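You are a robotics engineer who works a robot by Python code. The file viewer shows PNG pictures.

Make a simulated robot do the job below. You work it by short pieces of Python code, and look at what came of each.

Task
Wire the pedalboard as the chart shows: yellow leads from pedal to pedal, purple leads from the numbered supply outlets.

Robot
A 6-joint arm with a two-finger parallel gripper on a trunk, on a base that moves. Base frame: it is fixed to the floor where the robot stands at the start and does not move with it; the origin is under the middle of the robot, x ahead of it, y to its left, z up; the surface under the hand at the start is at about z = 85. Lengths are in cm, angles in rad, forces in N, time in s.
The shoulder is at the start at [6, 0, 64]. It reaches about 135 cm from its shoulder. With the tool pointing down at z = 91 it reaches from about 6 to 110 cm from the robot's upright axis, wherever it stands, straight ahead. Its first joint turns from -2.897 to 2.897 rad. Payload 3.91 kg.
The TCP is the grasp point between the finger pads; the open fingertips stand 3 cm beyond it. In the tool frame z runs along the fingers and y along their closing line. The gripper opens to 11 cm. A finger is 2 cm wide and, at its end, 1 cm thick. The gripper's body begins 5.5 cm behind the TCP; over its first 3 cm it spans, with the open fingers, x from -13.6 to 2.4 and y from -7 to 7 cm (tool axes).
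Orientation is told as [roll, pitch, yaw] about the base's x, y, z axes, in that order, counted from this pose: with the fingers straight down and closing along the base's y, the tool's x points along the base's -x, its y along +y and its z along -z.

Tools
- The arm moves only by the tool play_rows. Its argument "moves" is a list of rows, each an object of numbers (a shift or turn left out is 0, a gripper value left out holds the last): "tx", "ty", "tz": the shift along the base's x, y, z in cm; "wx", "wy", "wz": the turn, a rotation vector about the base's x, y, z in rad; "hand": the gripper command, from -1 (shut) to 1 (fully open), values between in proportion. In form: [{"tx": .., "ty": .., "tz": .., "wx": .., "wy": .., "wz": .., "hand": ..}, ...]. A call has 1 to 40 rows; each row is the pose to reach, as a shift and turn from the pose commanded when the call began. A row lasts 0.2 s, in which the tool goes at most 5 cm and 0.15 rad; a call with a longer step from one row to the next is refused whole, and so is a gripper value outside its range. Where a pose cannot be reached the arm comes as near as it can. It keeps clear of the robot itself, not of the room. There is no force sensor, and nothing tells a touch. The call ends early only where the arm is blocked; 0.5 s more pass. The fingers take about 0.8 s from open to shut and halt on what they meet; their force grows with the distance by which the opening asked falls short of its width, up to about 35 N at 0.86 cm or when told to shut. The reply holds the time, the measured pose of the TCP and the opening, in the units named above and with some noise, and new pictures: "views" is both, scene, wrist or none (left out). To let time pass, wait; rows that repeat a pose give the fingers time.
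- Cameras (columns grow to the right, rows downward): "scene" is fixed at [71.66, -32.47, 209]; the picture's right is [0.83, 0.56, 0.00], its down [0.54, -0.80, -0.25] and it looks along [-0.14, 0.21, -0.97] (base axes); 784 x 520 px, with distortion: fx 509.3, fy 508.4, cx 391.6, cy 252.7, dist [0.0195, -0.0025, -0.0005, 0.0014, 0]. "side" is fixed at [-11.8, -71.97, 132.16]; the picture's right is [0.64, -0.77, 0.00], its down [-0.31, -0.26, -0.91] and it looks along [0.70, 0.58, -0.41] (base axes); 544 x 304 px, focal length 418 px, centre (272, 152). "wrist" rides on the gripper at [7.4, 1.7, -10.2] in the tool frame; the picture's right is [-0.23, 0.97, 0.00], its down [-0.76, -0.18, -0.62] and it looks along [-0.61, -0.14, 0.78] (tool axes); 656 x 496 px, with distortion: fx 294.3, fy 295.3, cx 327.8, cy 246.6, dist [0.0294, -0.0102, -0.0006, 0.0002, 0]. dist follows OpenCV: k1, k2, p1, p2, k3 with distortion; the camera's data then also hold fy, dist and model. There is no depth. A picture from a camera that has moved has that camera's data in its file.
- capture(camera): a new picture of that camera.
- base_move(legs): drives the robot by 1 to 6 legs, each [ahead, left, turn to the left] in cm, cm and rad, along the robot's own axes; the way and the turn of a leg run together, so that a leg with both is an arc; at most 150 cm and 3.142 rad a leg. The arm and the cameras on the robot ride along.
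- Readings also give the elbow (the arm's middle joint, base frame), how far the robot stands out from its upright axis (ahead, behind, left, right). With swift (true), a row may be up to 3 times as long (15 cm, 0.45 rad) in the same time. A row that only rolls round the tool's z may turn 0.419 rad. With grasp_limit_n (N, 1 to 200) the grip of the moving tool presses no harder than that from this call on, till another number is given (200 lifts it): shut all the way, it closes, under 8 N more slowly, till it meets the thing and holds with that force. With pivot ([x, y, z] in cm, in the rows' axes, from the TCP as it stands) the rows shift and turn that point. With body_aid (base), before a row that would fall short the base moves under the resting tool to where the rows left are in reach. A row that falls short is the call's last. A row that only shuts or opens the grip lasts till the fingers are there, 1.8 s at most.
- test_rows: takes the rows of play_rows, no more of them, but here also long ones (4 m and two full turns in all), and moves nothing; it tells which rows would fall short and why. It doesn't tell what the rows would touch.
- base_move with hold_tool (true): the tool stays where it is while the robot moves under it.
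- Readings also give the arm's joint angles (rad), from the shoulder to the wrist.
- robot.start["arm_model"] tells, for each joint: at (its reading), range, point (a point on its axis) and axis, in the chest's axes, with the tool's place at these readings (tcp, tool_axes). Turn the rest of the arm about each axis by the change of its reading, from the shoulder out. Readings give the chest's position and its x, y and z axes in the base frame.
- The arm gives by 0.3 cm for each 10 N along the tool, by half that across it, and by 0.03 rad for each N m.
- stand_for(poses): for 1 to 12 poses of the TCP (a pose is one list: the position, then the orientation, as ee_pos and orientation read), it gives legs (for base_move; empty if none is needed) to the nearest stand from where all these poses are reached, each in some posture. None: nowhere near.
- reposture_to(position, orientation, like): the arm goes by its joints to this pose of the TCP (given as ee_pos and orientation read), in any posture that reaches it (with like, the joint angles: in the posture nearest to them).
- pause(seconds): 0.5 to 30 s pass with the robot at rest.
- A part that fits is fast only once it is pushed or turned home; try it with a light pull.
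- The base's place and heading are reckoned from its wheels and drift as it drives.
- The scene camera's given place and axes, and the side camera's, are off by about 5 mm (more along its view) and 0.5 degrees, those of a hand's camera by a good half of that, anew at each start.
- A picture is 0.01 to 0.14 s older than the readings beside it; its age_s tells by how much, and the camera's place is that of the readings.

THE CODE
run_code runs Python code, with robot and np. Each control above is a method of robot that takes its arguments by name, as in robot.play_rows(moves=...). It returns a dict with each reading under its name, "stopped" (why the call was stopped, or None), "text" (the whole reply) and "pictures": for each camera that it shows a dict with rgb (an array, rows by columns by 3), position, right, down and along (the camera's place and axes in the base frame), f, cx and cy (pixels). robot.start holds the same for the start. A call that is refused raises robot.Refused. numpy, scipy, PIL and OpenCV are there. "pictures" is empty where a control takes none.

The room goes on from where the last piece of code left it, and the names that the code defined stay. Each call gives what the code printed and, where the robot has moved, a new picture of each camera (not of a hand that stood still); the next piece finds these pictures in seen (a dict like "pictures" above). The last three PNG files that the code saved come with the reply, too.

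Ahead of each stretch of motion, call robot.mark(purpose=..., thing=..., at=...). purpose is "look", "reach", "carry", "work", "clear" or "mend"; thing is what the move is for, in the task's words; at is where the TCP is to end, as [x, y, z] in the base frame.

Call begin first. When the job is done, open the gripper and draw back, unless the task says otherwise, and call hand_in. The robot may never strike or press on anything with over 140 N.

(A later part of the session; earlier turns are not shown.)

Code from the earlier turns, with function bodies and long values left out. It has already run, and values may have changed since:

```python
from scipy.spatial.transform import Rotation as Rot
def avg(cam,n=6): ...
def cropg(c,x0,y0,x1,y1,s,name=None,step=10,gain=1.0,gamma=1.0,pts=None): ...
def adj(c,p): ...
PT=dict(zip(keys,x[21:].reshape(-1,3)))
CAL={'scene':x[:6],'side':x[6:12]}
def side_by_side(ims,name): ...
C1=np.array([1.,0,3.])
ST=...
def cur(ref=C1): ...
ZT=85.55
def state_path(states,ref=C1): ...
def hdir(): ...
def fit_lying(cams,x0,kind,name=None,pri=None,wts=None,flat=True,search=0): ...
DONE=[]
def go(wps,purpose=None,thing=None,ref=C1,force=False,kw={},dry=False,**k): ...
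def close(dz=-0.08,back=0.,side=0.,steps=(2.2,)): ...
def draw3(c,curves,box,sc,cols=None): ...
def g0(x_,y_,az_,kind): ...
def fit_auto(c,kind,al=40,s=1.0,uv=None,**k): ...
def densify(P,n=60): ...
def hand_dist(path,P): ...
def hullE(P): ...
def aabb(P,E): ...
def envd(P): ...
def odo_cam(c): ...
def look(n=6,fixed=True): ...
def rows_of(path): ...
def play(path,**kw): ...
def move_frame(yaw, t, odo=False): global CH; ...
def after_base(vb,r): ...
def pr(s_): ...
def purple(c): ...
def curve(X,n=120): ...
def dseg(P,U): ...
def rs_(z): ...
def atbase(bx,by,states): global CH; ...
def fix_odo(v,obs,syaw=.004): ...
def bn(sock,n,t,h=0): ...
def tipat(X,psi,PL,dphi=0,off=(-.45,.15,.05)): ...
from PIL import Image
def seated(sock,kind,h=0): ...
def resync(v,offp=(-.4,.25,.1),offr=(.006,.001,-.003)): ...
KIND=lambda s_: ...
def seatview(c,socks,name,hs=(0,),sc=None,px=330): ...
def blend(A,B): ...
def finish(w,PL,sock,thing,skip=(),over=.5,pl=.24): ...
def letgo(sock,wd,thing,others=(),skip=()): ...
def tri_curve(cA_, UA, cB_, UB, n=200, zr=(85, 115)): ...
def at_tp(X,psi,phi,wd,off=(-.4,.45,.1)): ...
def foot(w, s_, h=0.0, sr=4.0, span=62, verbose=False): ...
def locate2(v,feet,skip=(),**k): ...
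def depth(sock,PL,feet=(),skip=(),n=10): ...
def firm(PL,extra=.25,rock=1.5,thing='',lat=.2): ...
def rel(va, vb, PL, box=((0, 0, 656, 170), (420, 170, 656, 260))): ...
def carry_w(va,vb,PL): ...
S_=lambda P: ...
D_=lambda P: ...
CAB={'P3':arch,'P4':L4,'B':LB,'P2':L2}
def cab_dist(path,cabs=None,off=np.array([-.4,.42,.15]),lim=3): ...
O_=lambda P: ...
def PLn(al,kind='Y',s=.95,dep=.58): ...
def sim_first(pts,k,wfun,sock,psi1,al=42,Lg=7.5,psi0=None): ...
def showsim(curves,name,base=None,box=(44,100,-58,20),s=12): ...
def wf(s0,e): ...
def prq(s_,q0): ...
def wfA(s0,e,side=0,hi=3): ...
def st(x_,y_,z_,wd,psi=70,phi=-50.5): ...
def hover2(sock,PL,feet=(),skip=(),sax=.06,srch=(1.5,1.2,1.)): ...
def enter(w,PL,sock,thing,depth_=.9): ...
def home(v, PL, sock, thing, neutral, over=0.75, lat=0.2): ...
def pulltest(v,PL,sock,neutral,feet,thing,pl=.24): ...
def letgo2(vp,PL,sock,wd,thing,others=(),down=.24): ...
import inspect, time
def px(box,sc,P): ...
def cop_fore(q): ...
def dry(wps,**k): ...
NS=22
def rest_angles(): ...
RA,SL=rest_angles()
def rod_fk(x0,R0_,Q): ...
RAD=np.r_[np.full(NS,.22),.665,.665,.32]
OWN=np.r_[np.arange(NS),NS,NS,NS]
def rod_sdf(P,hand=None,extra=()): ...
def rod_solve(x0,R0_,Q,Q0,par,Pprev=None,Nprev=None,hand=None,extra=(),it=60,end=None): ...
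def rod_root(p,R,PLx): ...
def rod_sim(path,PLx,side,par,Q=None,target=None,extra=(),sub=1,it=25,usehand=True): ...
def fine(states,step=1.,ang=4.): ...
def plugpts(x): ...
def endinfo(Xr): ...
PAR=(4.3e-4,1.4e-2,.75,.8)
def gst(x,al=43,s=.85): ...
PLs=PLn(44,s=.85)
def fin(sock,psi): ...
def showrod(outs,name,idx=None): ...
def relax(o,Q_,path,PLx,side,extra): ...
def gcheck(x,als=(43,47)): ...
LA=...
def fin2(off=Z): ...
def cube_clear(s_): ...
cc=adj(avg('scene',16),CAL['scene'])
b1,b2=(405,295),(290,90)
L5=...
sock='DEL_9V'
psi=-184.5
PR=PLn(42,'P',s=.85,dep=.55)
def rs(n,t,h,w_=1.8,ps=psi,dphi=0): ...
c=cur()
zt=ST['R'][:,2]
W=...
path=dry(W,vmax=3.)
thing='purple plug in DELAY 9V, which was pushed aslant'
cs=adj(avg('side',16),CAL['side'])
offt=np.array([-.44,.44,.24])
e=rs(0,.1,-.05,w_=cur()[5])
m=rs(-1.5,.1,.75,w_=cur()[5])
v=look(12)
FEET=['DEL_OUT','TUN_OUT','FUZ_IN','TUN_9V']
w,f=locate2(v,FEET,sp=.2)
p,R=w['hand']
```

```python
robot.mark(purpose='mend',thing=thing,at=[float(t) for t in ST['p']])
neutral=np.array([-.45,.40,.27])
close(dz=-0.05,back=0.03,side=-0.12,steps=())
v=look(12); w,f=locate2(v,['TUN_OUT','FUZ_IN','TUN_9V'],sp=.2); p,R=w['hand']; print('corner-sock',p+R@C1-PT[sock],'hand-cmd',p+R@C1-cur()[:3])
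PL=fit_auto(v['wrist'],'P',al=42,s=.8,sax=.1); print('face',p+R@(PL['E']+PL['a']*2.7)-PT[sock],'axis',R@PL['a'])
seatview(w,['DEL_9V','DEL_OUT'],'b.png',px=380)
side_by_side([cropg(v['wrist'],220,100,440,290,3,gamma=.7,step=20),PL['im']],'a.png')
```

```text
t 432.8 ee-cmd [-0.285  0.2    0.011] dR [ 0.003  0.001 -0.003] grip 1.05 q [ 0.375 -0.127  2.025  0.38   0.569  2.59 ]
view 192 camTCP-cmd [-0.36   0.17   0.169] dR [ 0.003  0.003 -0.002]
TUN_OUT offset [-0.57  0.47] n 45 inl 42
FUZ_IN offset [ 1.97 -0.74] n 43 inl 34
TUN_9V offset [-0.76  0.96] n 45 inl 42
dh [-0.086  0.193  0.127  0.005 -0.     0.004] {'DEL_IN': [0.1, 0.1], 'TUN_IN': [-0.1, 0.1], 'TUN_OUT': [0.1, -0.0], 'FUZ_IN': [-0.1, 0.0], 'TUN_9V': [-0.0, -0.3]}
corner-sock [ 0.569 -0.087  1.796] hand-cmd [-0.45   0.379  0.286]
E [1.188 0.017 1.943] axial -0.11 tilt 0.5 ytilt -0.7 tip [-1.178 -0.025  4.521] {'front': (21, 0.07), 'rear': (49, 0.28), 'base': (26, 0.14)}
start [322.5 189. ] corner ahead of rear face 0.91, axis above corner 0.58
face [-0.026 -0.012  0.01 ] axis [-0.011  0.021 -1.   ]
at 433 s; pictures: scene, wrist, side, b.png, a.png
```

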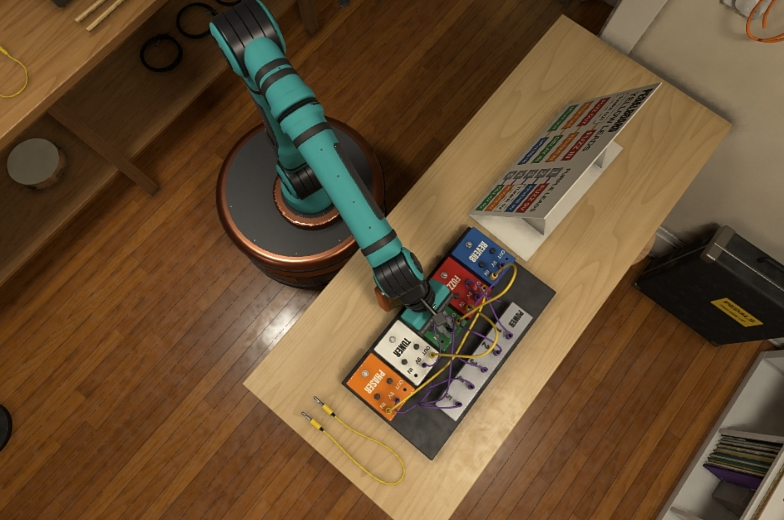

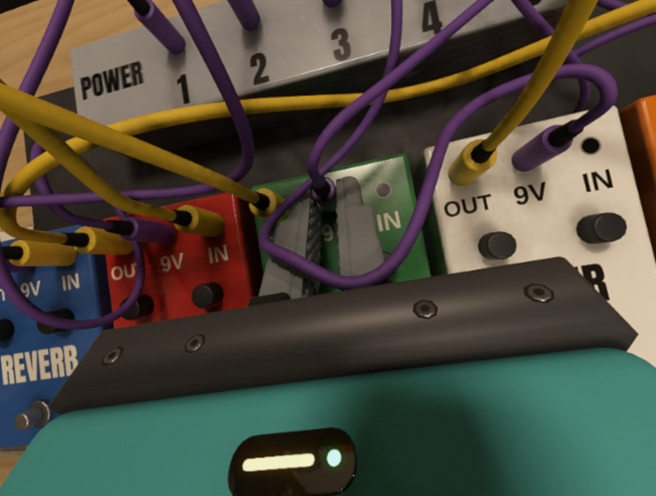

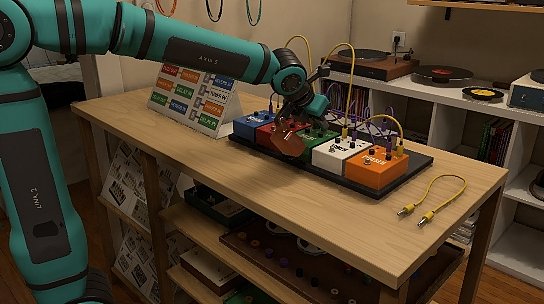

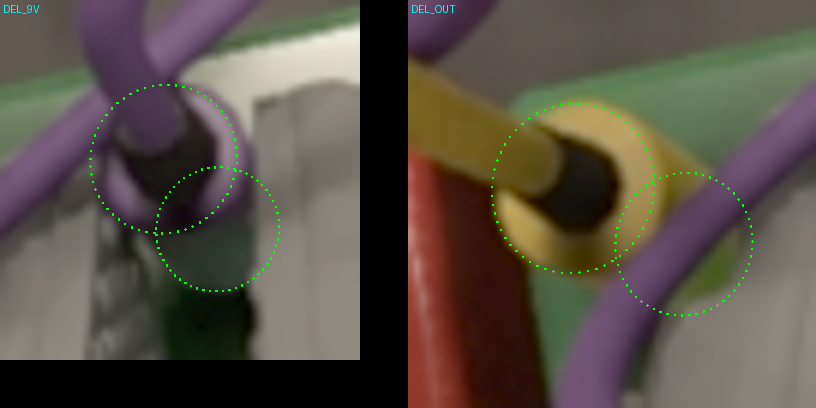

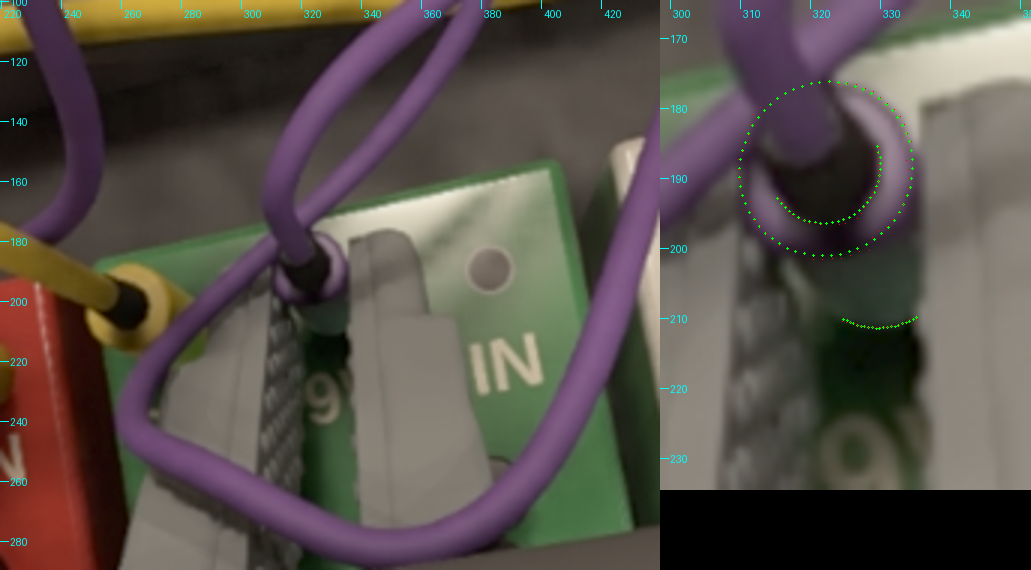

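```python
FEET=['TUN_OUT','FUZ_IN','TUN_9V']; neutral=np.array([-.45,.40,.26])
Fr=PL['E']+PL['a']*2.7; c=cur(Fr); S=[]
for k in (.5,1.): s_=c.copy(); s_[2]-=.7*k; s_[:3]-=hdir()*.14*k; s_[1]+=.03; S.append(s_)
path=state_path(S,Fr); robot.mark(purpose='mend',thing=thing+', press home and light pull',at=[float(t) for t in path[-1][0]]); play(path)
v=depth(sock,PL,FEET)
v,rise=pulltest(v,PL,sock,neutral,FEET,thing)
side_by_side([cropg(v['wrist'],220,100,440,290,3,gamma=.7,step=20),v['P']['im']],'a.png')
```

```text
t 433.6 ee-cmd [-0.655  0.222  0.751] dR [ 0.003 -0.005 -0.002] grip 1.05 q [ 0.377 -0.126  2.028  0.396  0.557  2.576]
view 193 camTCP-cmd [-0.706  0.2    0.791] dR [ 0.005 -0.009  0.   ]
n 4 face [-0.02 -0.   -0.05] refit rear 2.78 axis [0.006 0.02 ] low 0.39 hand-cmd [-0.59  0.38  0.92]
t 434.1 ee-cmd [-0.262  0.239 -0.264] dR [ 0.005  0.011 -0.002] grip 1.05 q [ 0.377 -0.126  2.021  0.379  0.578  2.592]
view 194 camTCP-cmd [-0.312  0.179 -0.071] dR [ 0.006  0.01  -0.001]
n 4 face [-0.02  0.   -0.05] refit rear 2.79 axis [-0.012  0.02 ] low 0.41 hand-cmd [-0.44  0.38  0.03]
moved [0.006 0.001 0.005] turned [0.002 0.016 0.001] pts 93 med err 0.05
pull 0.23 rise 0.005
at 434 s; pictures: scene, wrist, side, a.png
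```

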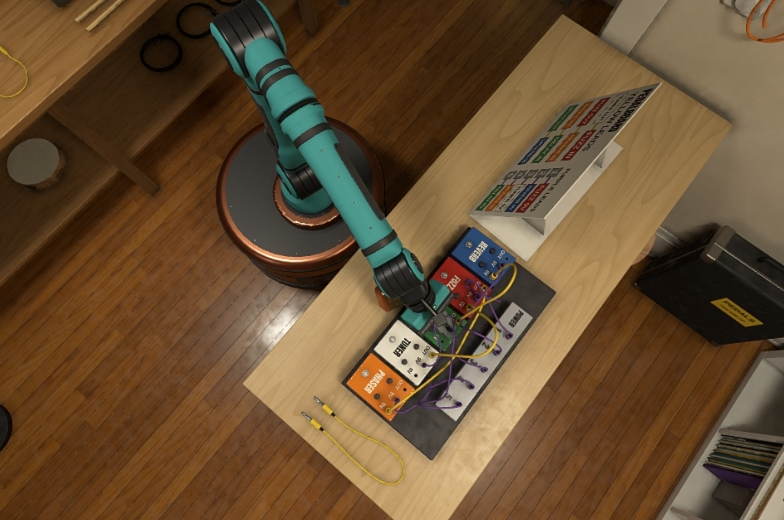

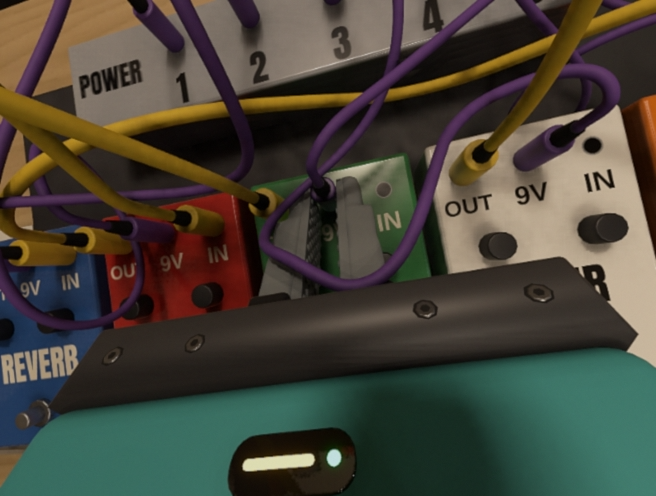

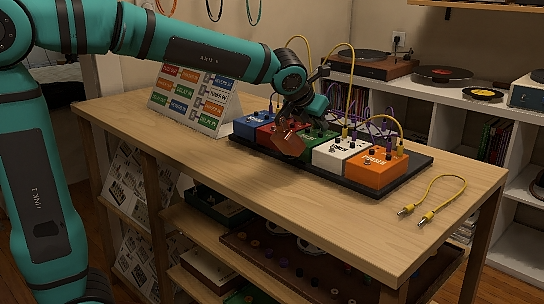

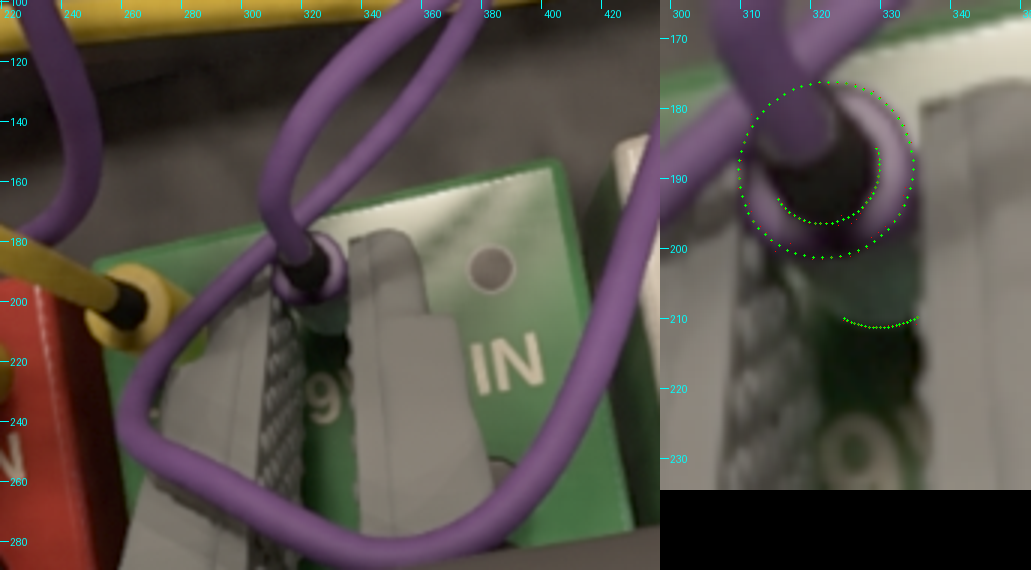

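```python
vp=v; v,w=letgo2(v,PL,sock,1.5,thing,['DEL_OUT','TUN_OUT','REV_IN'])
cs=adj(avg('side',16),CAL['side']); cc=adj(avg('scene',16),CAL['scene'])
xo=fit_lying([cc,cs],g0(62.86,-50.41,177,'Y'),'Y','b.png'); xi=fit_lying([cc,cs],g0(63.14,-46.21,173,'Y'),'Y','c.png')
```

```text
t 435.0 ee-cmd [-0.343  0.019  0.036] dR [ 0.003 -0.002 -0.002] grip 1.46 q [ 0.379 -0.127  2.025  0.393  0.565  2.578]
view 195 camTCP-cmd [-0.491  0.061  0.187] dR [ 0.006 -0.002  0.002]
moved [ 0.045 -0.072  0.051] turned [-0.    -0.011  0.   ] pts 96 med err 0.06
plug [ 62.855 -50.42   85.806 176.267   0.206]
plug [ 63.103 -46.234  85.908 173.159   5.303]
at 435 s; pictures: scene, wrist, side, a.png, b.png, c.png
```

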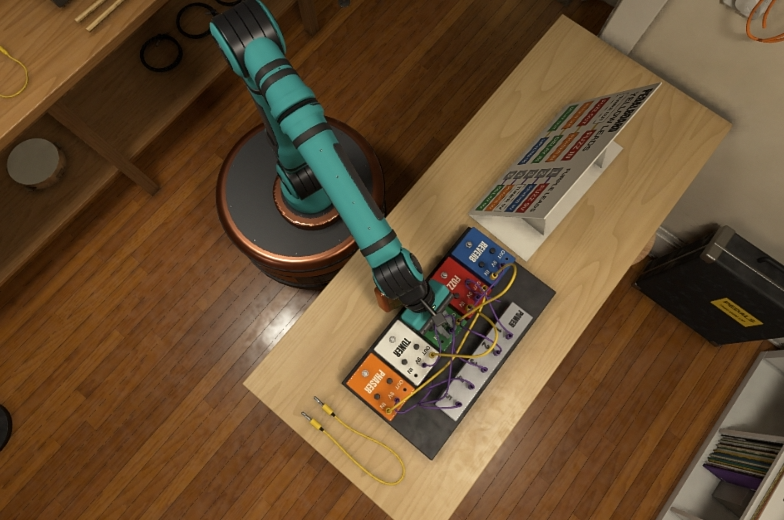

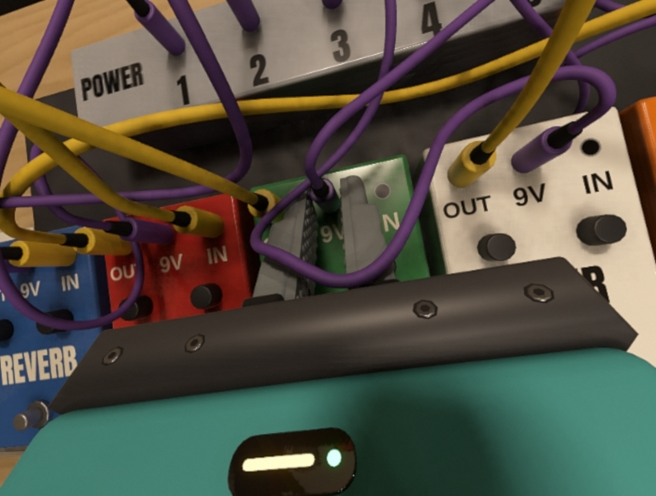

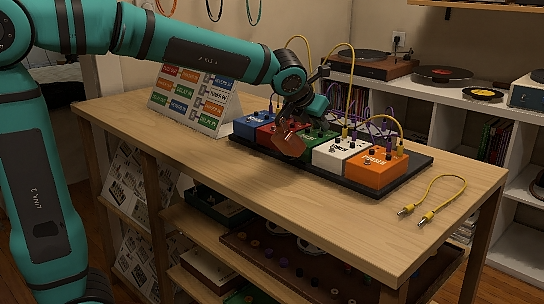

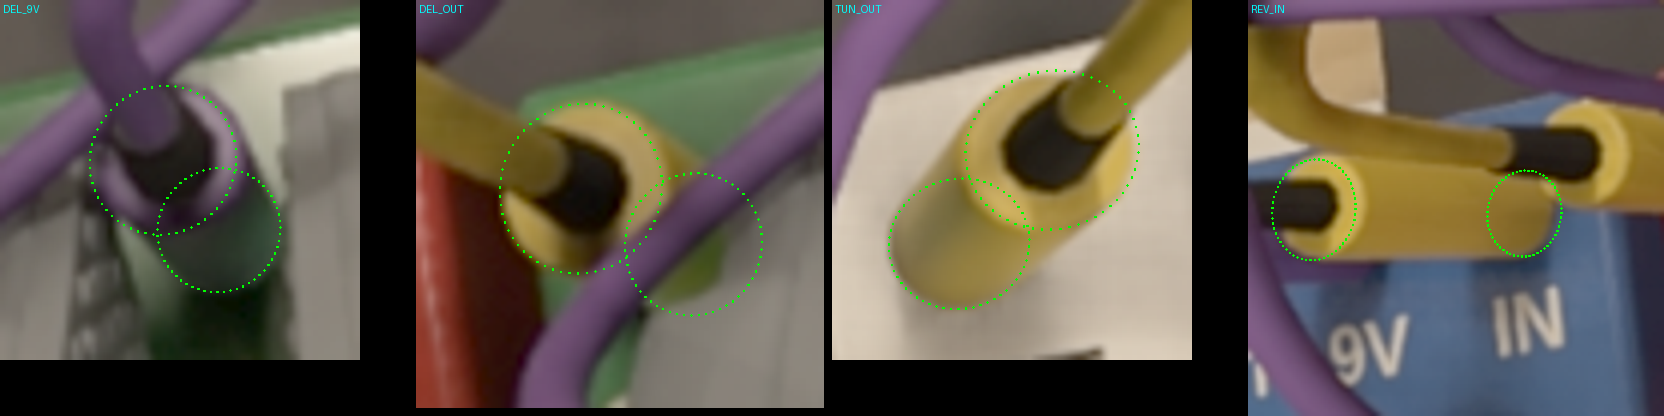

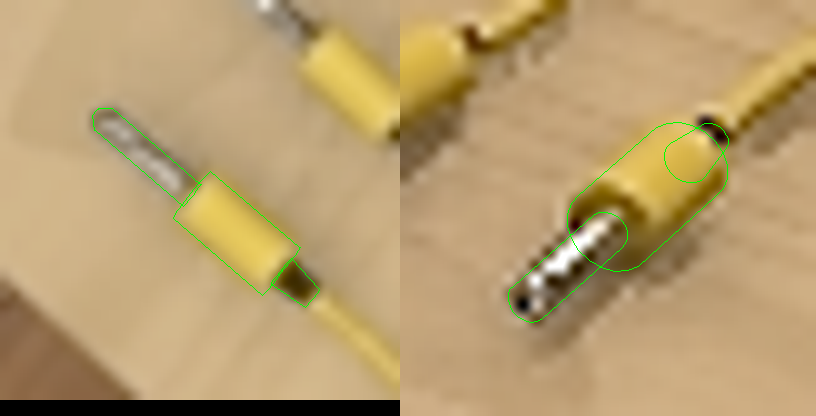

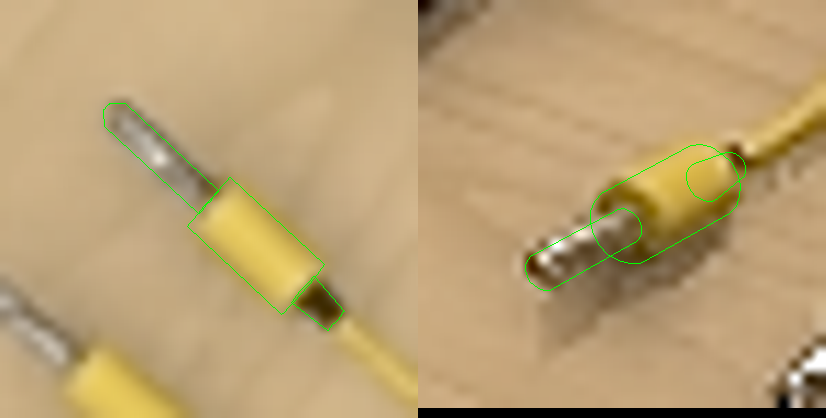

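```python
print('inner'); gcheck(np.r_[xi[:4],3],(43,50)); print('outer'); gcheck(np.r_[xo[:4],0],(43,47))
print({k:(P_[0].round(1),P_[-1].round(1)) for k,P_ in CAB.items()}); print(CAB['B'][::3].round(1)); print(CAB['P2'][::3].round(1))
EX=[n for n in DONE if n[0]!='S']; EXC=EX+[densify(CAB['B'],70)]
xo0=xo.copy(); xo0[4]=0; xi0=xi.copy(); xi0[4]=0; xo0[2]=xi0[2]=ZT+.665
t0=time.time(); OUT=[]
go_=gst(xo0,44); gi_=gst(xi0,44)
for nm,g,side,tgt,mid,sk in (('O1',go_,-1,xi0,[[62,-46,96,-186,-5]],'PHA_OUT'),('O1b',go_,-1,xi0,[[60,-47,94,-186,-30],[62,-38,99,-186,0]],'PHA_OUT'),('O2',gi_,1,xo0,[[60,-40,96,-186,-10],[62,-26,99,-186,15]],'DEL_IN')):
    S_=[g,np.r_[g[:3]+[-.2,0,3.],g[3],-42,0]]+[np.r_[m_,0] for m_ in mid]+fin(sk,-185); pa=fine(S_)
    o,Q_=rod_sim(pa,PLs,side,PAR,target=plugpts(tgt),extra=EXC); Xr,Qr=relax(o,Q_,pa,PLs,side,EXC); print(nm,endinfo(o[-1]),endinfo(Xr),'top',Xr[:,2].max().round(1),round(time.time()-t0)); gcheck(endinfo(Xr),(44,50)); OUT.append(o)
ims=[]
for o in OUT:
    ii=np.linspace(0,len(o)-1,6).astype(int); ims.append([draw3(cc,[o[i] for i in ii],(270,300,480,500),2),draw3(cs,[o[i] for i in ii],(270,60,500,250),2)])
I=Image.new('RGB',(420*3+120,400+380))
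for j,(a_,b_) in enumerate(ims): I.paste(a_,(460*j,0)); I.paste(b_,(460*j,400))
I.save('a.png')
```

```text
inner
  al 43 [  63.6  -46.3   85.3 -186.8  -50.     3. ] q [ 0.66  0.49  1.41 -0.45  2.    2.57] cf 3.2 {'body-pedals': 0.5, 'body-knobs': 1.8, 'body-plugs': 1.5, 'finger-table': 0.1}
  al 50 [  63.6  -46.3   85.3 -186.8  -43.     3. ] q [ 0.67  0.45  1.43 -0.39  1.91  2.58] cf 3.8 {'body-pedals': 0.5, 'body-knobs': 1.8, 'body-plugs': 1.5, 'finger-table': 0.1}
outer
  al 43 [  63.4  -50.5   85.3 -183.7  -47.     3. ] q [ 0.69  0.5   1.36 -0.48  1.94  2.49] cf 3.8 {'finger-table': 0.1}
  al 47 [  63.4  -50.5   85.3 -183.7  -43.     3. ] q [ 0.7   0.48  1.38 -0.45  1.89  2.49] cf 4.1 {'finger-table': 0.1}
{'P3': (array([78.2,  3.3, 95.4]), array([ 87.7, -14. ,  94.5])), 'P4': (array([77.4, -6.4, 95.5]), array([87.8, -9.3, 95.9])), 'B': (array([77.1, -3.8, 95.6]), array([ 74.7, -38. ,  95.7])), 'P2': (array([ 76.6, -16. ,  95.6]), array([ 86.4, -28.4,  95.8])), 'P5': (array([ 76. , -25.5,  95.1]), array([ 87.2, -18.4,  95.3])), 'A': (array([77.2, -9. , 95.2]), array([ 76. , -22.7,  95.4]))}
[[ 77.1  -3.8  95.6]
 [ 77.8  -5.   98.5]
 [ 78.7  -8.1  99.1]
 [ 79.2 -11.3  98.4]
 [ 79.8 -14.2  96.7]
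 [ 80.3 -16.8  94.7]
 [ 80.6 -19.7  93. ]
 [ 80.  -22.9  93.3]
 [ 79.1 -25.5  95.2]
 [ 78.2 -28.   97.3]
 [ 77.1 -30.8  98.9]
 [ 76.1 -33.8  99.8]
 [ 75.4 -36.8  98.7]
 [ 74.7 -38.   95.7]]
[[ 76.6 -16.   95.6]
 [ 77.5 -17.1  97.7]
 [ 79.  -19.4  97.2]
 [ 80.4 -21.8  96.6]
 [ 81.8 -24.2  95.9]
 [ 83.  -26.5  94.8]
 [ 83.5 -28.6  93. ]
 [ 82.2 -30.8  92.2]
 [ 80.4 -32.5  93.6]
 [ 80.2 -33.1  96.1]
 [ 81.7 -32.3  98.3]
 [ 83.9 -30.8  99.2]
 [ 85.7 -29.   98.4]
 [ 86.4 -28.4  95.8]]
O1 [  63.3  -45.7   86.8 -171.8  -18.3] [  63.5  -45.6   86.6 -171.9  -15.8] top 100.2 8
  al 44 [  64.1  -45.5   86.2 -171.9  -30.2    3. ] q [ 0.66  0.34  1.52 -0.37  1.66  2.37] cf 5.3 {'body-knobs': 1.2, 'finger-table': 1.0}
  al 50 [  64.1  -45.5   86.2 -171.9  -24.2    3. ] q [ 0.68  0.31  1.55 -0.31  1.58  2.36] cf 5.6 {'finger-table': 1.0}
O1b [  63.2  -46.2   86.7 -170.   -18. ] [  63.3  -46.1   86.6 -170.2  -15.5] top 100.2 16
  al 44 [  63.9  -46.    86.2 -170.2  -30.5    3. ] q [ 0.66  0.34  1.52 -0.39  1.65  2.35] cf 5.4 {'body-knobs': 1.6, 'finger-table': 1.0}
  al 50 [  63.9  -46.    86.2 -170.2  -24.5    3. ] q [ 0.68  0.31  1.55 -0.32  1.57  2.33] cf 5.6 {'finger-table': 1.0}
O2 [  67.8  -46.2   86.4 -134.4  -12.7] [  67.9  -46.2   86.1 -136.7   -8. ] top 99.8 24
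  al 44 [  68.3  -45.8   85.6 -136.7  -38.     3. ] q [ 0.55  0.32  1.59 -0.64  1.45  1.98] cf 6.2 {'body-pedals': 0.6, 'body-knobs': -0.0, 'body-plugs': 0.5, 'cam-pedals': 1.7, 'finger-table': 0.4, 'finger-pedals': 0.9, 'flange-plugs': 0.6}
  al 50 [  68.3  -45.8   85.6 -136.7  -32.     3. ] q [ 0.58  0.31  1.59 -0.55  1.41  1.93] cf 6.2 {'body-pedals': 1.3, 'body-knobs': 0.8, 'body-plugs': 1.5, 'cam-pedals': 1.7, 'finger-table': 0.4, 'finger-pedals': 1.5, 'flange-plugs': 1.7}
at 435 s; pictures: a.png
```

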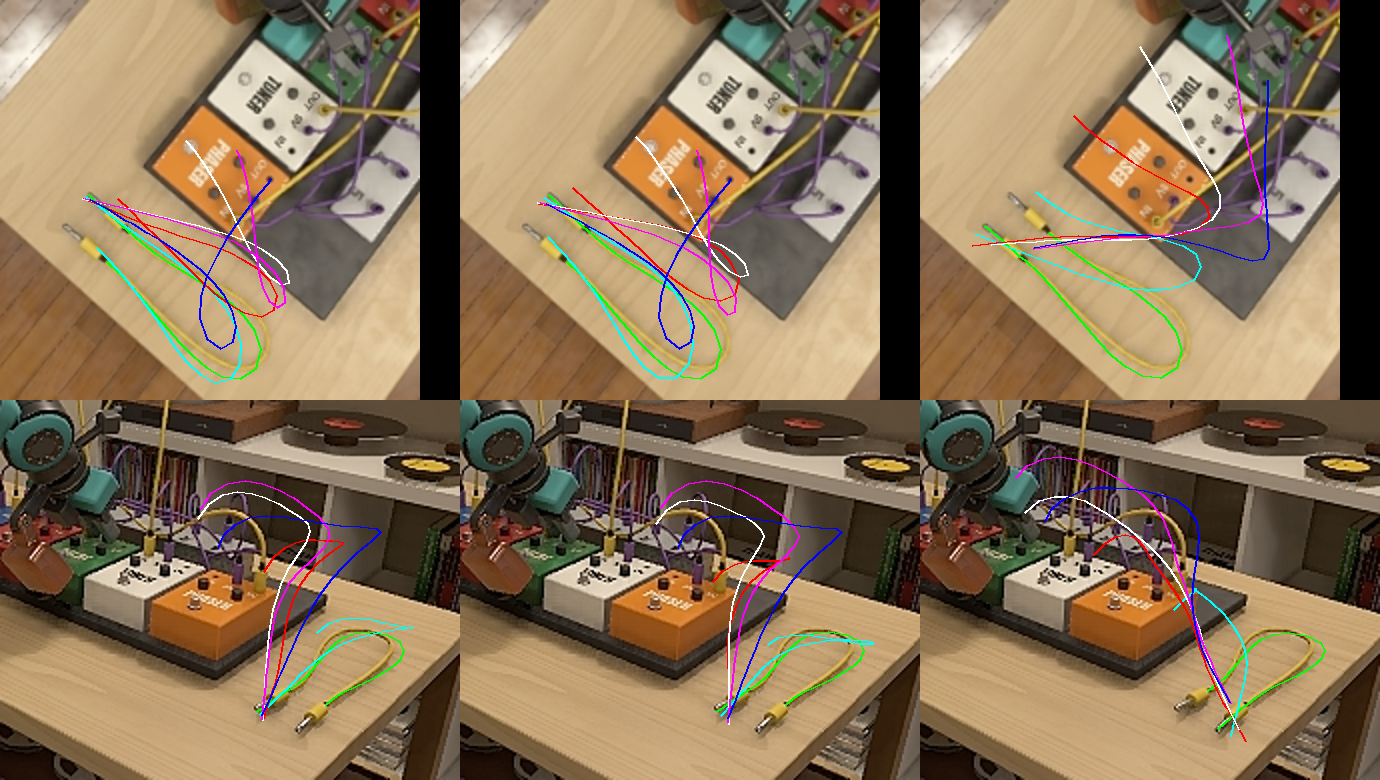

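```python
src=inspect.getsource(rod_solve).replace('def rod_solve(','def rod_solve4(').replace('rod_fk(','rod_fk4(').replace('-RAD','-RAD4').replace('OWN[:,None]','OWN4[:,None]').replace('mp*.15]','mp*.15,0]').replace('Pp[-3:]','Pp[-4:]').replace('G[-3:]','G[-4:]').replace('H[-3:]','H[-4:]')
RAD4=np.r_[RAD,-5]; OWN4=np.r_[OWN,NS]
def rod_fk4(x0,R0_,Q):
    Xn,Rs,Pts=rod_fk(x0,R0_,Q); return Xn,Rs,np.r_[Pts,[Pts[-2]+Rs[-1][:,1]*3]]
exec(src)
def phase2(x0,Rr,Q,side,path,extra):
    Q0=Rot.from_rotvec(np.outer(RA*side,[0,0,1.])).as_matrix(); p,R,_=path[0]; E4=(rod_fk4(x0,Rr,Q)[2][-4:]-p)@R; out=[]; Nn=None; Pp=rod_fk4(x0,Rr,Q)[2]; Nn=np.zeros(len(Pp))
    for p,R,s in path:
        Nn[-5:]=0; Q,Pp,Nn=rod_solve4(x0,Rr,Q,Q0,PAR,Pp,np.minimum(Nn,PAR[1]),extra=extra,hand=None,end=p+E4@R.T,it=40); out.append(np.r_[[x0],Pp[:-1]])
    return out,Q
g=go_; S_=[g,np.r_[g[:3]+[-.2,0,3.],g[3],-42,0],np.r_[61,-46.5,95,-185,-15,0]]+fin('PHA_OUT',-185); pa=fine(S_)
o,Q_=rod_sim(pa,PLs,-1,PAR,target=plugpts(xi0),extra=EXC); Xr,Qr=relax(o,Q_,pa,PLs,-1,EXC); x2=endinfo(Xr); print(x2); print(Xr.round(1)[::2])
x0,Rr=rod_root(*pa[-1][:2],PLs)
g2=gst(x2,44); S_=[g2,np.r_[g2[:3]+[-.5,0,3.],g2[3],g2[4]+4,0],np.r_[60,-40,97,-180,0,0],np.r_[62,-27,100,-185,25,0]]+fin('DEL_IN',-185); pb=fine(S_)
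o2,Q2=phase2(x0,Rr,Qr,-1,pb,EXC+[densify(LA,60)])
for i in range(0,len(o2),4):
    D_=hand_dist([pb[i]],densify(o2[i][:-5],80))[0]; print(i,pb[i][2][:5].round(0),'hand',D_.round(1),'top',o2[i][:,2].max().round(1))
print(o2[-1].round(1)[::2])
ii=np.linspace(0,len(o2)-1,6).astype(int)
side_by_side([draw3(cc,[o2[i] for i in ii],(290,300,500,480),4),draw3(cs,[o2[i] for i in ii],(290,30,500,230),4)],'a.png')
```

```text
[  63.4  -46.    86.6 -170.7  -15.8]
[[ 75.3 -32.4  95.2]
 [ 74.9 -34.5  98.6]
 [ 74.5 -38.3 100. ]
 [ 74.4 -42.4 100.2]
 [ 75.3 -46.3 100.1]
 [ 78.  -49.2  99.9]
 [ 80.9 -48.   97.9]
 [ 79.5 -45.8  94.9]
 [ 76.5 -44.8  92.4]
 [ 73.  -44.7  90.3]
 [ 69.3 -45.1  88.6]
 [ 65.5 -45.6  87.2]
 [ 62.2 -46.2  86.2]]
0 [  64.  -46.   86. -171.  -30.] hand [ 3.5  6.3 -0.7  3.4] top 100.2
4 [  63.  -46.   90. -171.  -25.] hand [ 4.3  8.7 -1.5  3.7] top 102.5
8 [  62.  -44.   94. -174.  -15.] hand [ 5.   9.  -0.2  4. ] top 106.0
12 [  60.  -41.   96. -179.   -4.] hand [4.8 8.9 1.6 3.8] top 113.3
16 [  60.  -38.   98. -181.    5.] hand [5.3 9.3 4.7 4.1] top 114.1
20 [  61.  -34.   99. -183.   14.] hand [5.7 9.7 7.7 4.3] top 114.3
24 [  61.  -30.  100. -185.   21.] hand [ 6.  10.   8.9  4.5] top 114.3
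28 [  62.  -26.  100. -185.   26.] hand [ 6.2 10.1  9.1  4.6] top 114.4
32 [  64.  -22.  100. -185.   29.] hand [ 6.2 10.1  9.1  4.6] top 114.5
36 [  67.  -19.  101. -185.   31.] hand [ 6.1 10.   9.   4.5] top 114.6
40 [  70.  -18.  101. -185.   36.] hand [5.9 9.8 8.6 4.3] top 115.2
44 [  74.  -19.   99. -185.   43.] hand [5.4 9.4 6.8 4.1] top 116.1
48 [  77.  -19.   97. -185.   44.] hand [5.  9.  4.7 3.9] top 116.2
[[ 75.3 -32.4  95.2]
 [ 75.1 -32.   99.3]
 [ 74.6 -31.5 103.3]
 [ 74.1 -30.8 107.3]
 [ 73.8 -29.7 111.2]
 [ 74.3 -27.6 114.6]
 [ 75.9 -24.2 114.6]
 [ 76.6 -22.2 111.2]
 [ 76.5 -21.  107.3]
 [ 76.  -20.  103.4]
 [ 75.8 -19.1  99.4]
 [ 76.1 -18.6  95.4]
 [ 76.7 -18.7  91.9]]
at 435 s; pictures: a.png
```

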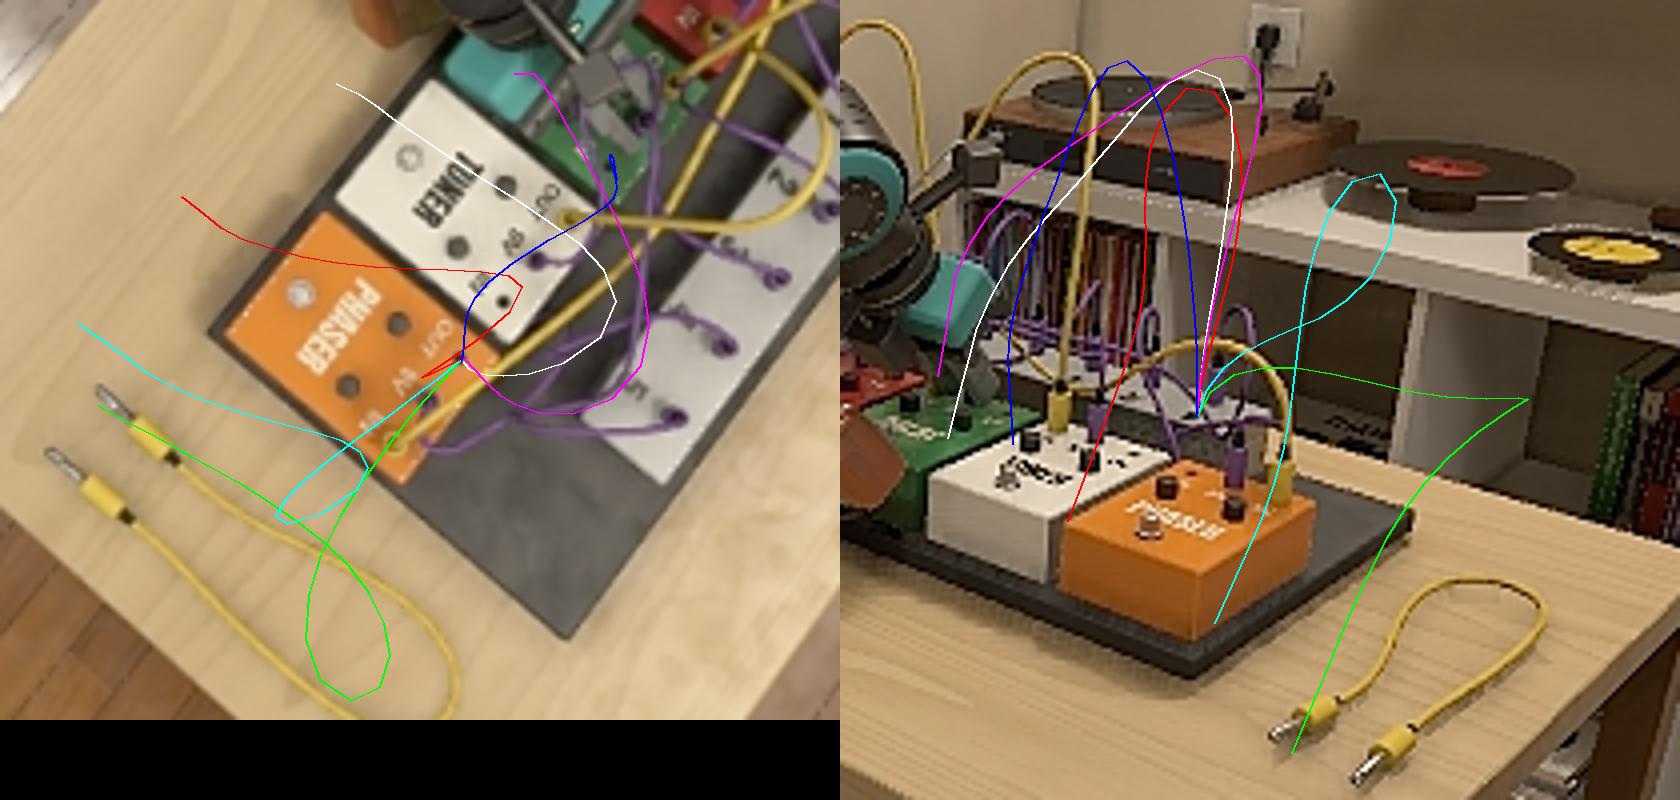

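```python
def selfd(Xr):
    Xd=densify(Xr[:-3],90); D_=np.linalg.norm(Xd[:,None]-Xd[None],axis=2); i,j=np.indices(D_.shape); return D_[j>i+14].min()
print('O1 phase 2 self distance',[round(selfd(x_),1) for x_ in o2[:20]])
t0=time.time(); OUT=[]; g=gi_
for mid,sk in (([[58,-44,94,-186,-15],[54,-33,98,-186,20],[58,-20,100,-186,32]],'DEL_IN'),([[58,-45,97,-190,0],[56,-35,102,-190,30],[60,-21,102,-186,36]],'DEL_IN'),([[56,-43,92,-195,-25],[52,-28,95,-205,0],[56,-17,99,-195,28]],'DEL_IN'),([[61,-43,95,-186,-12]],'PHA_OUT')):
    S_=[g,np.r_[g[:3]+[-.4,0,3.],g[3],-42,0]]+[np.r_[m_,0] for m_ in mid]+fin(sk,-185); pa=fine(S_)
    o,Q_=rod_sim(pa,PLs,1,PAR,target=plugpts(xo0),extra=EXC+[densify(LA,50)],it=15); Xr,Qr=relax(o,Q_,pa,PLs,1,EXC); print(mid,sk,endinfo(o[-1]),endinfo(Xr),'top',Xr[:,2].max().round(1),round(time.time()-t0)); gcheck(endinfo(Xr),(44,50)); OUT.append((o,Qr,pa))
I=Image.new('RGB',(460*4,400+380))
for j,(o,_,_) in enumerate(OUT):
    ii=np.linspace(0,len(o)-1,6).astype(int); I.paste(draw3(cc,[o[i] for i in ii],(260,280,480,480),2),(460*j,0)); I.paste(draw3(cs,[o[i] for i in ii],(260,60,490,250),2),(460*j,400))
I.save('a.png')
```

```text
O1 phase 2 self distance [np.float64(5.6), np.float64(5.5), np.float64(5.4), np.float64(5.3), np.float64(5.3), np.float64(4.9), np.float64(4.2), np.float64(3.3), np.float64(2.2), np.float64(0.7), np.float64(1.2), np.float64(2.2), np.float64(2.8), np.float64(3.2), np.float64(3.4), np.float64(3.7), np.float64(4.0), np.float64(4.2), np.float64(4.5), np.float64(4.8)]
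[[58, -44, 94, -186, -15], [54, -33, 98, -186, 20], [58, -20, 100, -186, 32]] DEL_IN [  62.1  -46.9   86.4 -129.7  -12.9] [  62.3  -46.7   86.4 -131.4  -13.1] top 101.4 11
  al 44 [  62.7  -46.2   86.  -131.4  -32.9    3. ] q [ 0.62  0.22  1.71 -0.59  1.32  1.84] cf 6.3 {'body-pedals': 1.6, 'cam-pedals': 0.7, 'cam-knobs': -0.1, 'cam-plugs': -0.1, 'finger-table': 0.8}
  al 50 [  62.7  -46.2   86.  -131.4  -26.9    3. ] q [ 0.65  0.21  1.69 -0.49  1.3   1.78] cf 6.3 {'cam-knobs': 0.5, 'cam-plugs': -0.3, 'finger-table': 0.8}
[[58, -45, 97, -190, 0], [56, -35, 102, -190, 30], [60, -21, 102, -186, 36]] DEL_IN [  61.6  -45.5   86.8 -130.7  -18.2] [  61.8  -45.4   86.7 -133.5  -16.8] top 102.3 22
  al 44 [  62.2  -44.9   86.3 -133.5  -29.2    3. ] q [ 0.63  0.2   1.71 -0.52  1.33  1.84] cf 6.3 {'cam-pedals': 1.8, 'cam-knobs': 0.4, 'cam-plugs': 0.5, 'finger-table': 1.1}
  al 50 [  62.2  -44.9   86.3 -133.5  -23.2    3. ] q [ 0.66  0.19  1.7  -0.42  1.31  1.78] cf 6.3 {'cam-knobs': 1.6, 'cam-plugs': 0.9, 'finger-table': 1.1}
[[56, -43, 92, -195, -25], [52, -28, 95, -205, 0], [56, -17, 99, -195, 28]] DEL_IN [  59.9  -44.    86.7 -140.7  -18. ] [  60.1  -43.9   86.4 -141.9  -13.7] top 102.7 35
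  al 44 [  60.6  -43.5   86.  -141.9  -32.3    3. ] q [ 0.62  0.2   1.73 -0.55  1.41  1.99] cf 6.2 {'body-pedals': 1.5, 'cam-pedals': 0.8, 'cam-knobs': 0.0, 'cam-plugs': 0.6, 'finger-table': 0.8, 'finger-pedals': 1.5}
  al 50 [  60.6  -43.5   86.  -141.9  -26.3    3. ] q [ 0.65  0.18  1.73 -0.45  1.37  1.94] cf 6.3 {'cam-knobs': 0.6, 'cam-plugs': 0.6, 'finger-table': 0.8}
[[61, -43, 95, -186, -12]] PHA_OUT [  62.5  -50.4   86.6 -155.7  -15.5] [  62.5  -50.3   86.6 -155.7  -15.5] top 103.1 41
  al 44 [  63.1  -50.    86.2 -155.7  -30.5    3. ] q [ 0.69  0.33  1.53 -0.47  1.53  2.1 ] cf 5.9 {'finger-table': 1.0}
  al 50 [  63.1  -50.    86.2 -155.7  -24.5    3. ] q [ 0.72  0.31  1.54 -0.39  1.48  2.07] cf 6.0 {'finger-table': 1.0}
at 435 s; pictures: a.png
```

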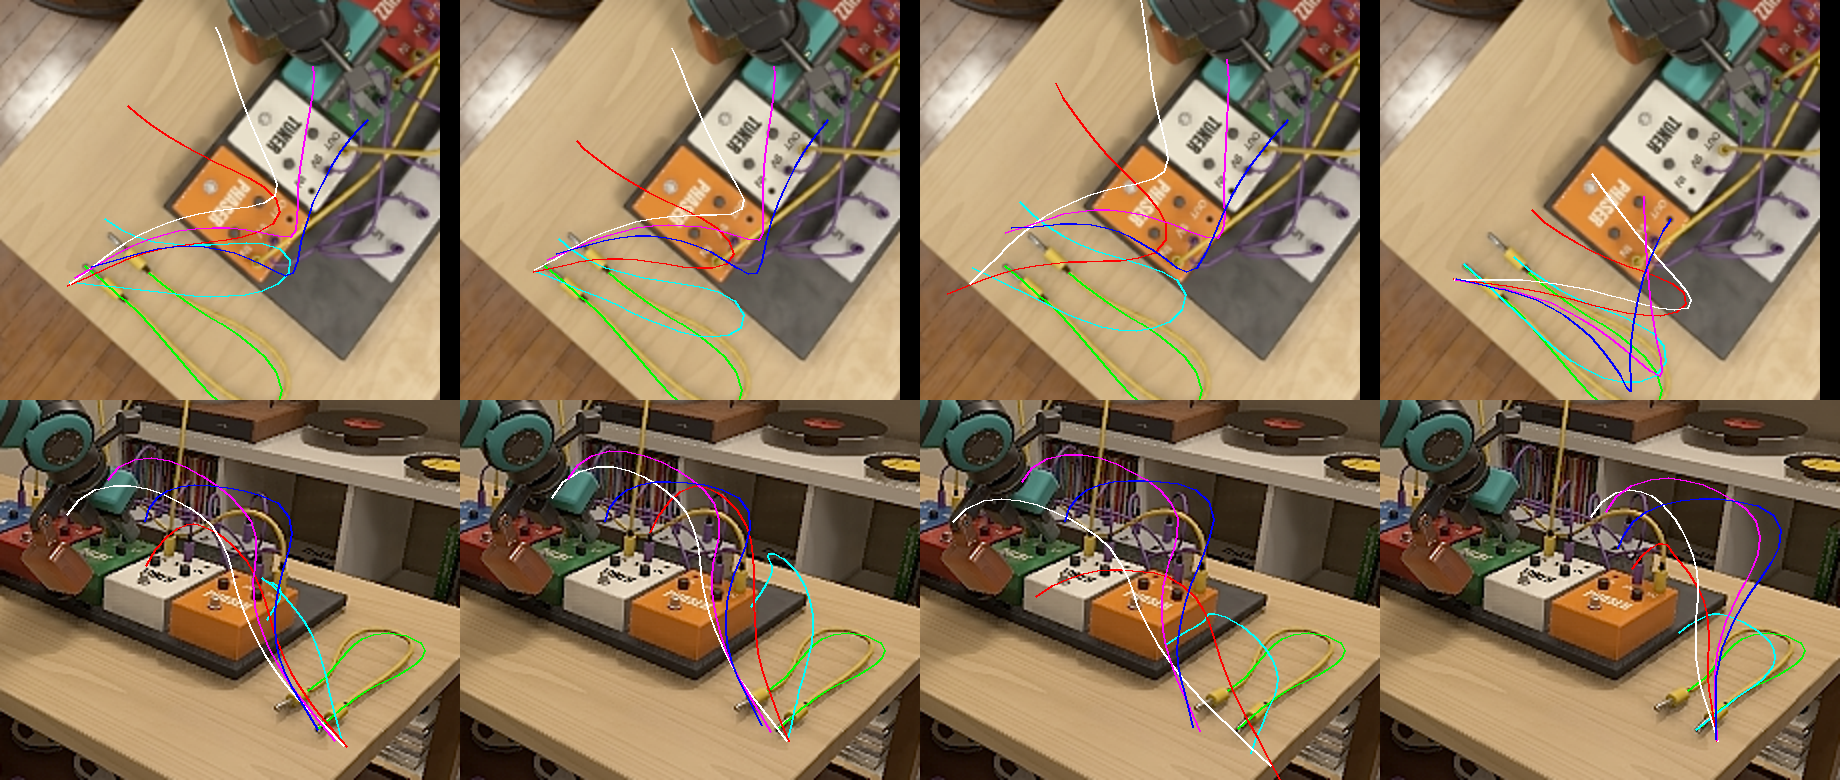

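```python
ims=[]
for j,sk,mid in ((3,'DEL_IN',[[59,-44,97,-170,0],[61,-28,100,-183,25]]),(1,'PHA_OUT',[[61,-41,96,-155,0]])):
    o,Qr,pa=OUT[j]; x0,Rr=rod_root(*pa[-1][:2],PLs); x2=endinfo(np.r_[[x0],rod_fk(x0,Rr,Qr)[2]])
    g2=gst(x2,46); S_=[g2,np.r_[g2[:3]+[-.5,0,3.],g2[3],g2[4]+4,0]]+[np.r_[m_,0] for m_ in mid]+fin(sk,-185); pb=fine(S_)
    o2,Q2=phase2(x0,Rr,Qr,1,pb,EXC+[densify(LA,60)])
    print(sk,'self',[float(round(selfd(x_),1)) for x_ in o2[::2]]); print('hand',[float(hand_dist([pb[i]],densify(o2[i][:-5],80))[0][:3].min().round(1)) for i in range(0,len(o2),2)])
    print(o2[-1].round(1)[::2].tolist())
    ii=np.linspace(0,len(o2)-1,6).astype(int); ims+=[draw3(cc,[o2[i] for i in ii],(290,300,500,480),2),draw3(cs,[o2[i] for i in ii],(290,30,500,230),2)]
side_by_side(ims,'a.png')
```

```text
DEL_IN self [6.4, 6.3, 6.3, 6.2, 6.1, 6.0, 6.0, 5.9, 5.9, 5.8, 5.7, 5.7, 5.6, 5.5, 5.5, 5.4, 5.3, 5.2, 4.8, 4.2, 3.5, 2.3, 1.3, 2.8, 3.4, 4.2, 4.3, 3.8]
hand [-0.0, 0.7, 2.2, 3.6, 5.4, 5.7, 5.8, 5.9, 5.9, 5.9, 6.0, 6.0, 6.0, 6.1, 6.1, 6.2, 6.2, 6.2, 6.2, 6.2, 6.2, 6.1, 6.0, 5.7, 4.8, 3.5, 3.0, 2.8]
[[75.3, -32.4, 95.2], [74.9, -31.0, 99.0], [73.9, -28.5, 102.1], [72.6, -25.8, 104.8], [71.0, -23.7, 107.8], [69.9, -23.7, 111.7], [71.7, -26.6, 112.8], [74.2, -27.0, 109.6], [75.5, -25.2, 106.2], [76.2, -22.7, 103.0], [76.6, -20.5, 99.7], [76.7, -19.1, 95.8], [76.4, -18.7, 92.4]]
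PHA_OUT self [6.6, 6.6, 6.5, 6.4, 6.3, 6.2, 6.2, 6.1, 6.0, 5.9, 6.2, 6.2, 6.2, 6.2, 6.2, 6.2, 6.2, 6.2, 6.2]
hand [0.3, 1.5, 3.9, 5.6, 6.1, 6.5, 6.8, 7.1, 7.3, 7.2, 6.1, 6.0, 5.9, 5.7, 5.4, 5.1, 4.9, 4.4, 1.9]
[[76.4, -18.7, 95.2], [75.9, -19.0, 99.3], [74.9, -19.5, 103.2], [73.7, -20.1, 107.0], [72.2, -21.0, 110.7], [70.8, -23.1, 113.9], [70.3, -26.9, 113.9], [71.1, -29.2, 110.7], [72.1, -30.5, 107.0], [73.2, -31.3, 103.1], [74.2, -32.0, 99.2], [75.0, -32.4, 95.3], [75.7, -32.4, 91.8]]
at 435 s; pictures: a.png
```

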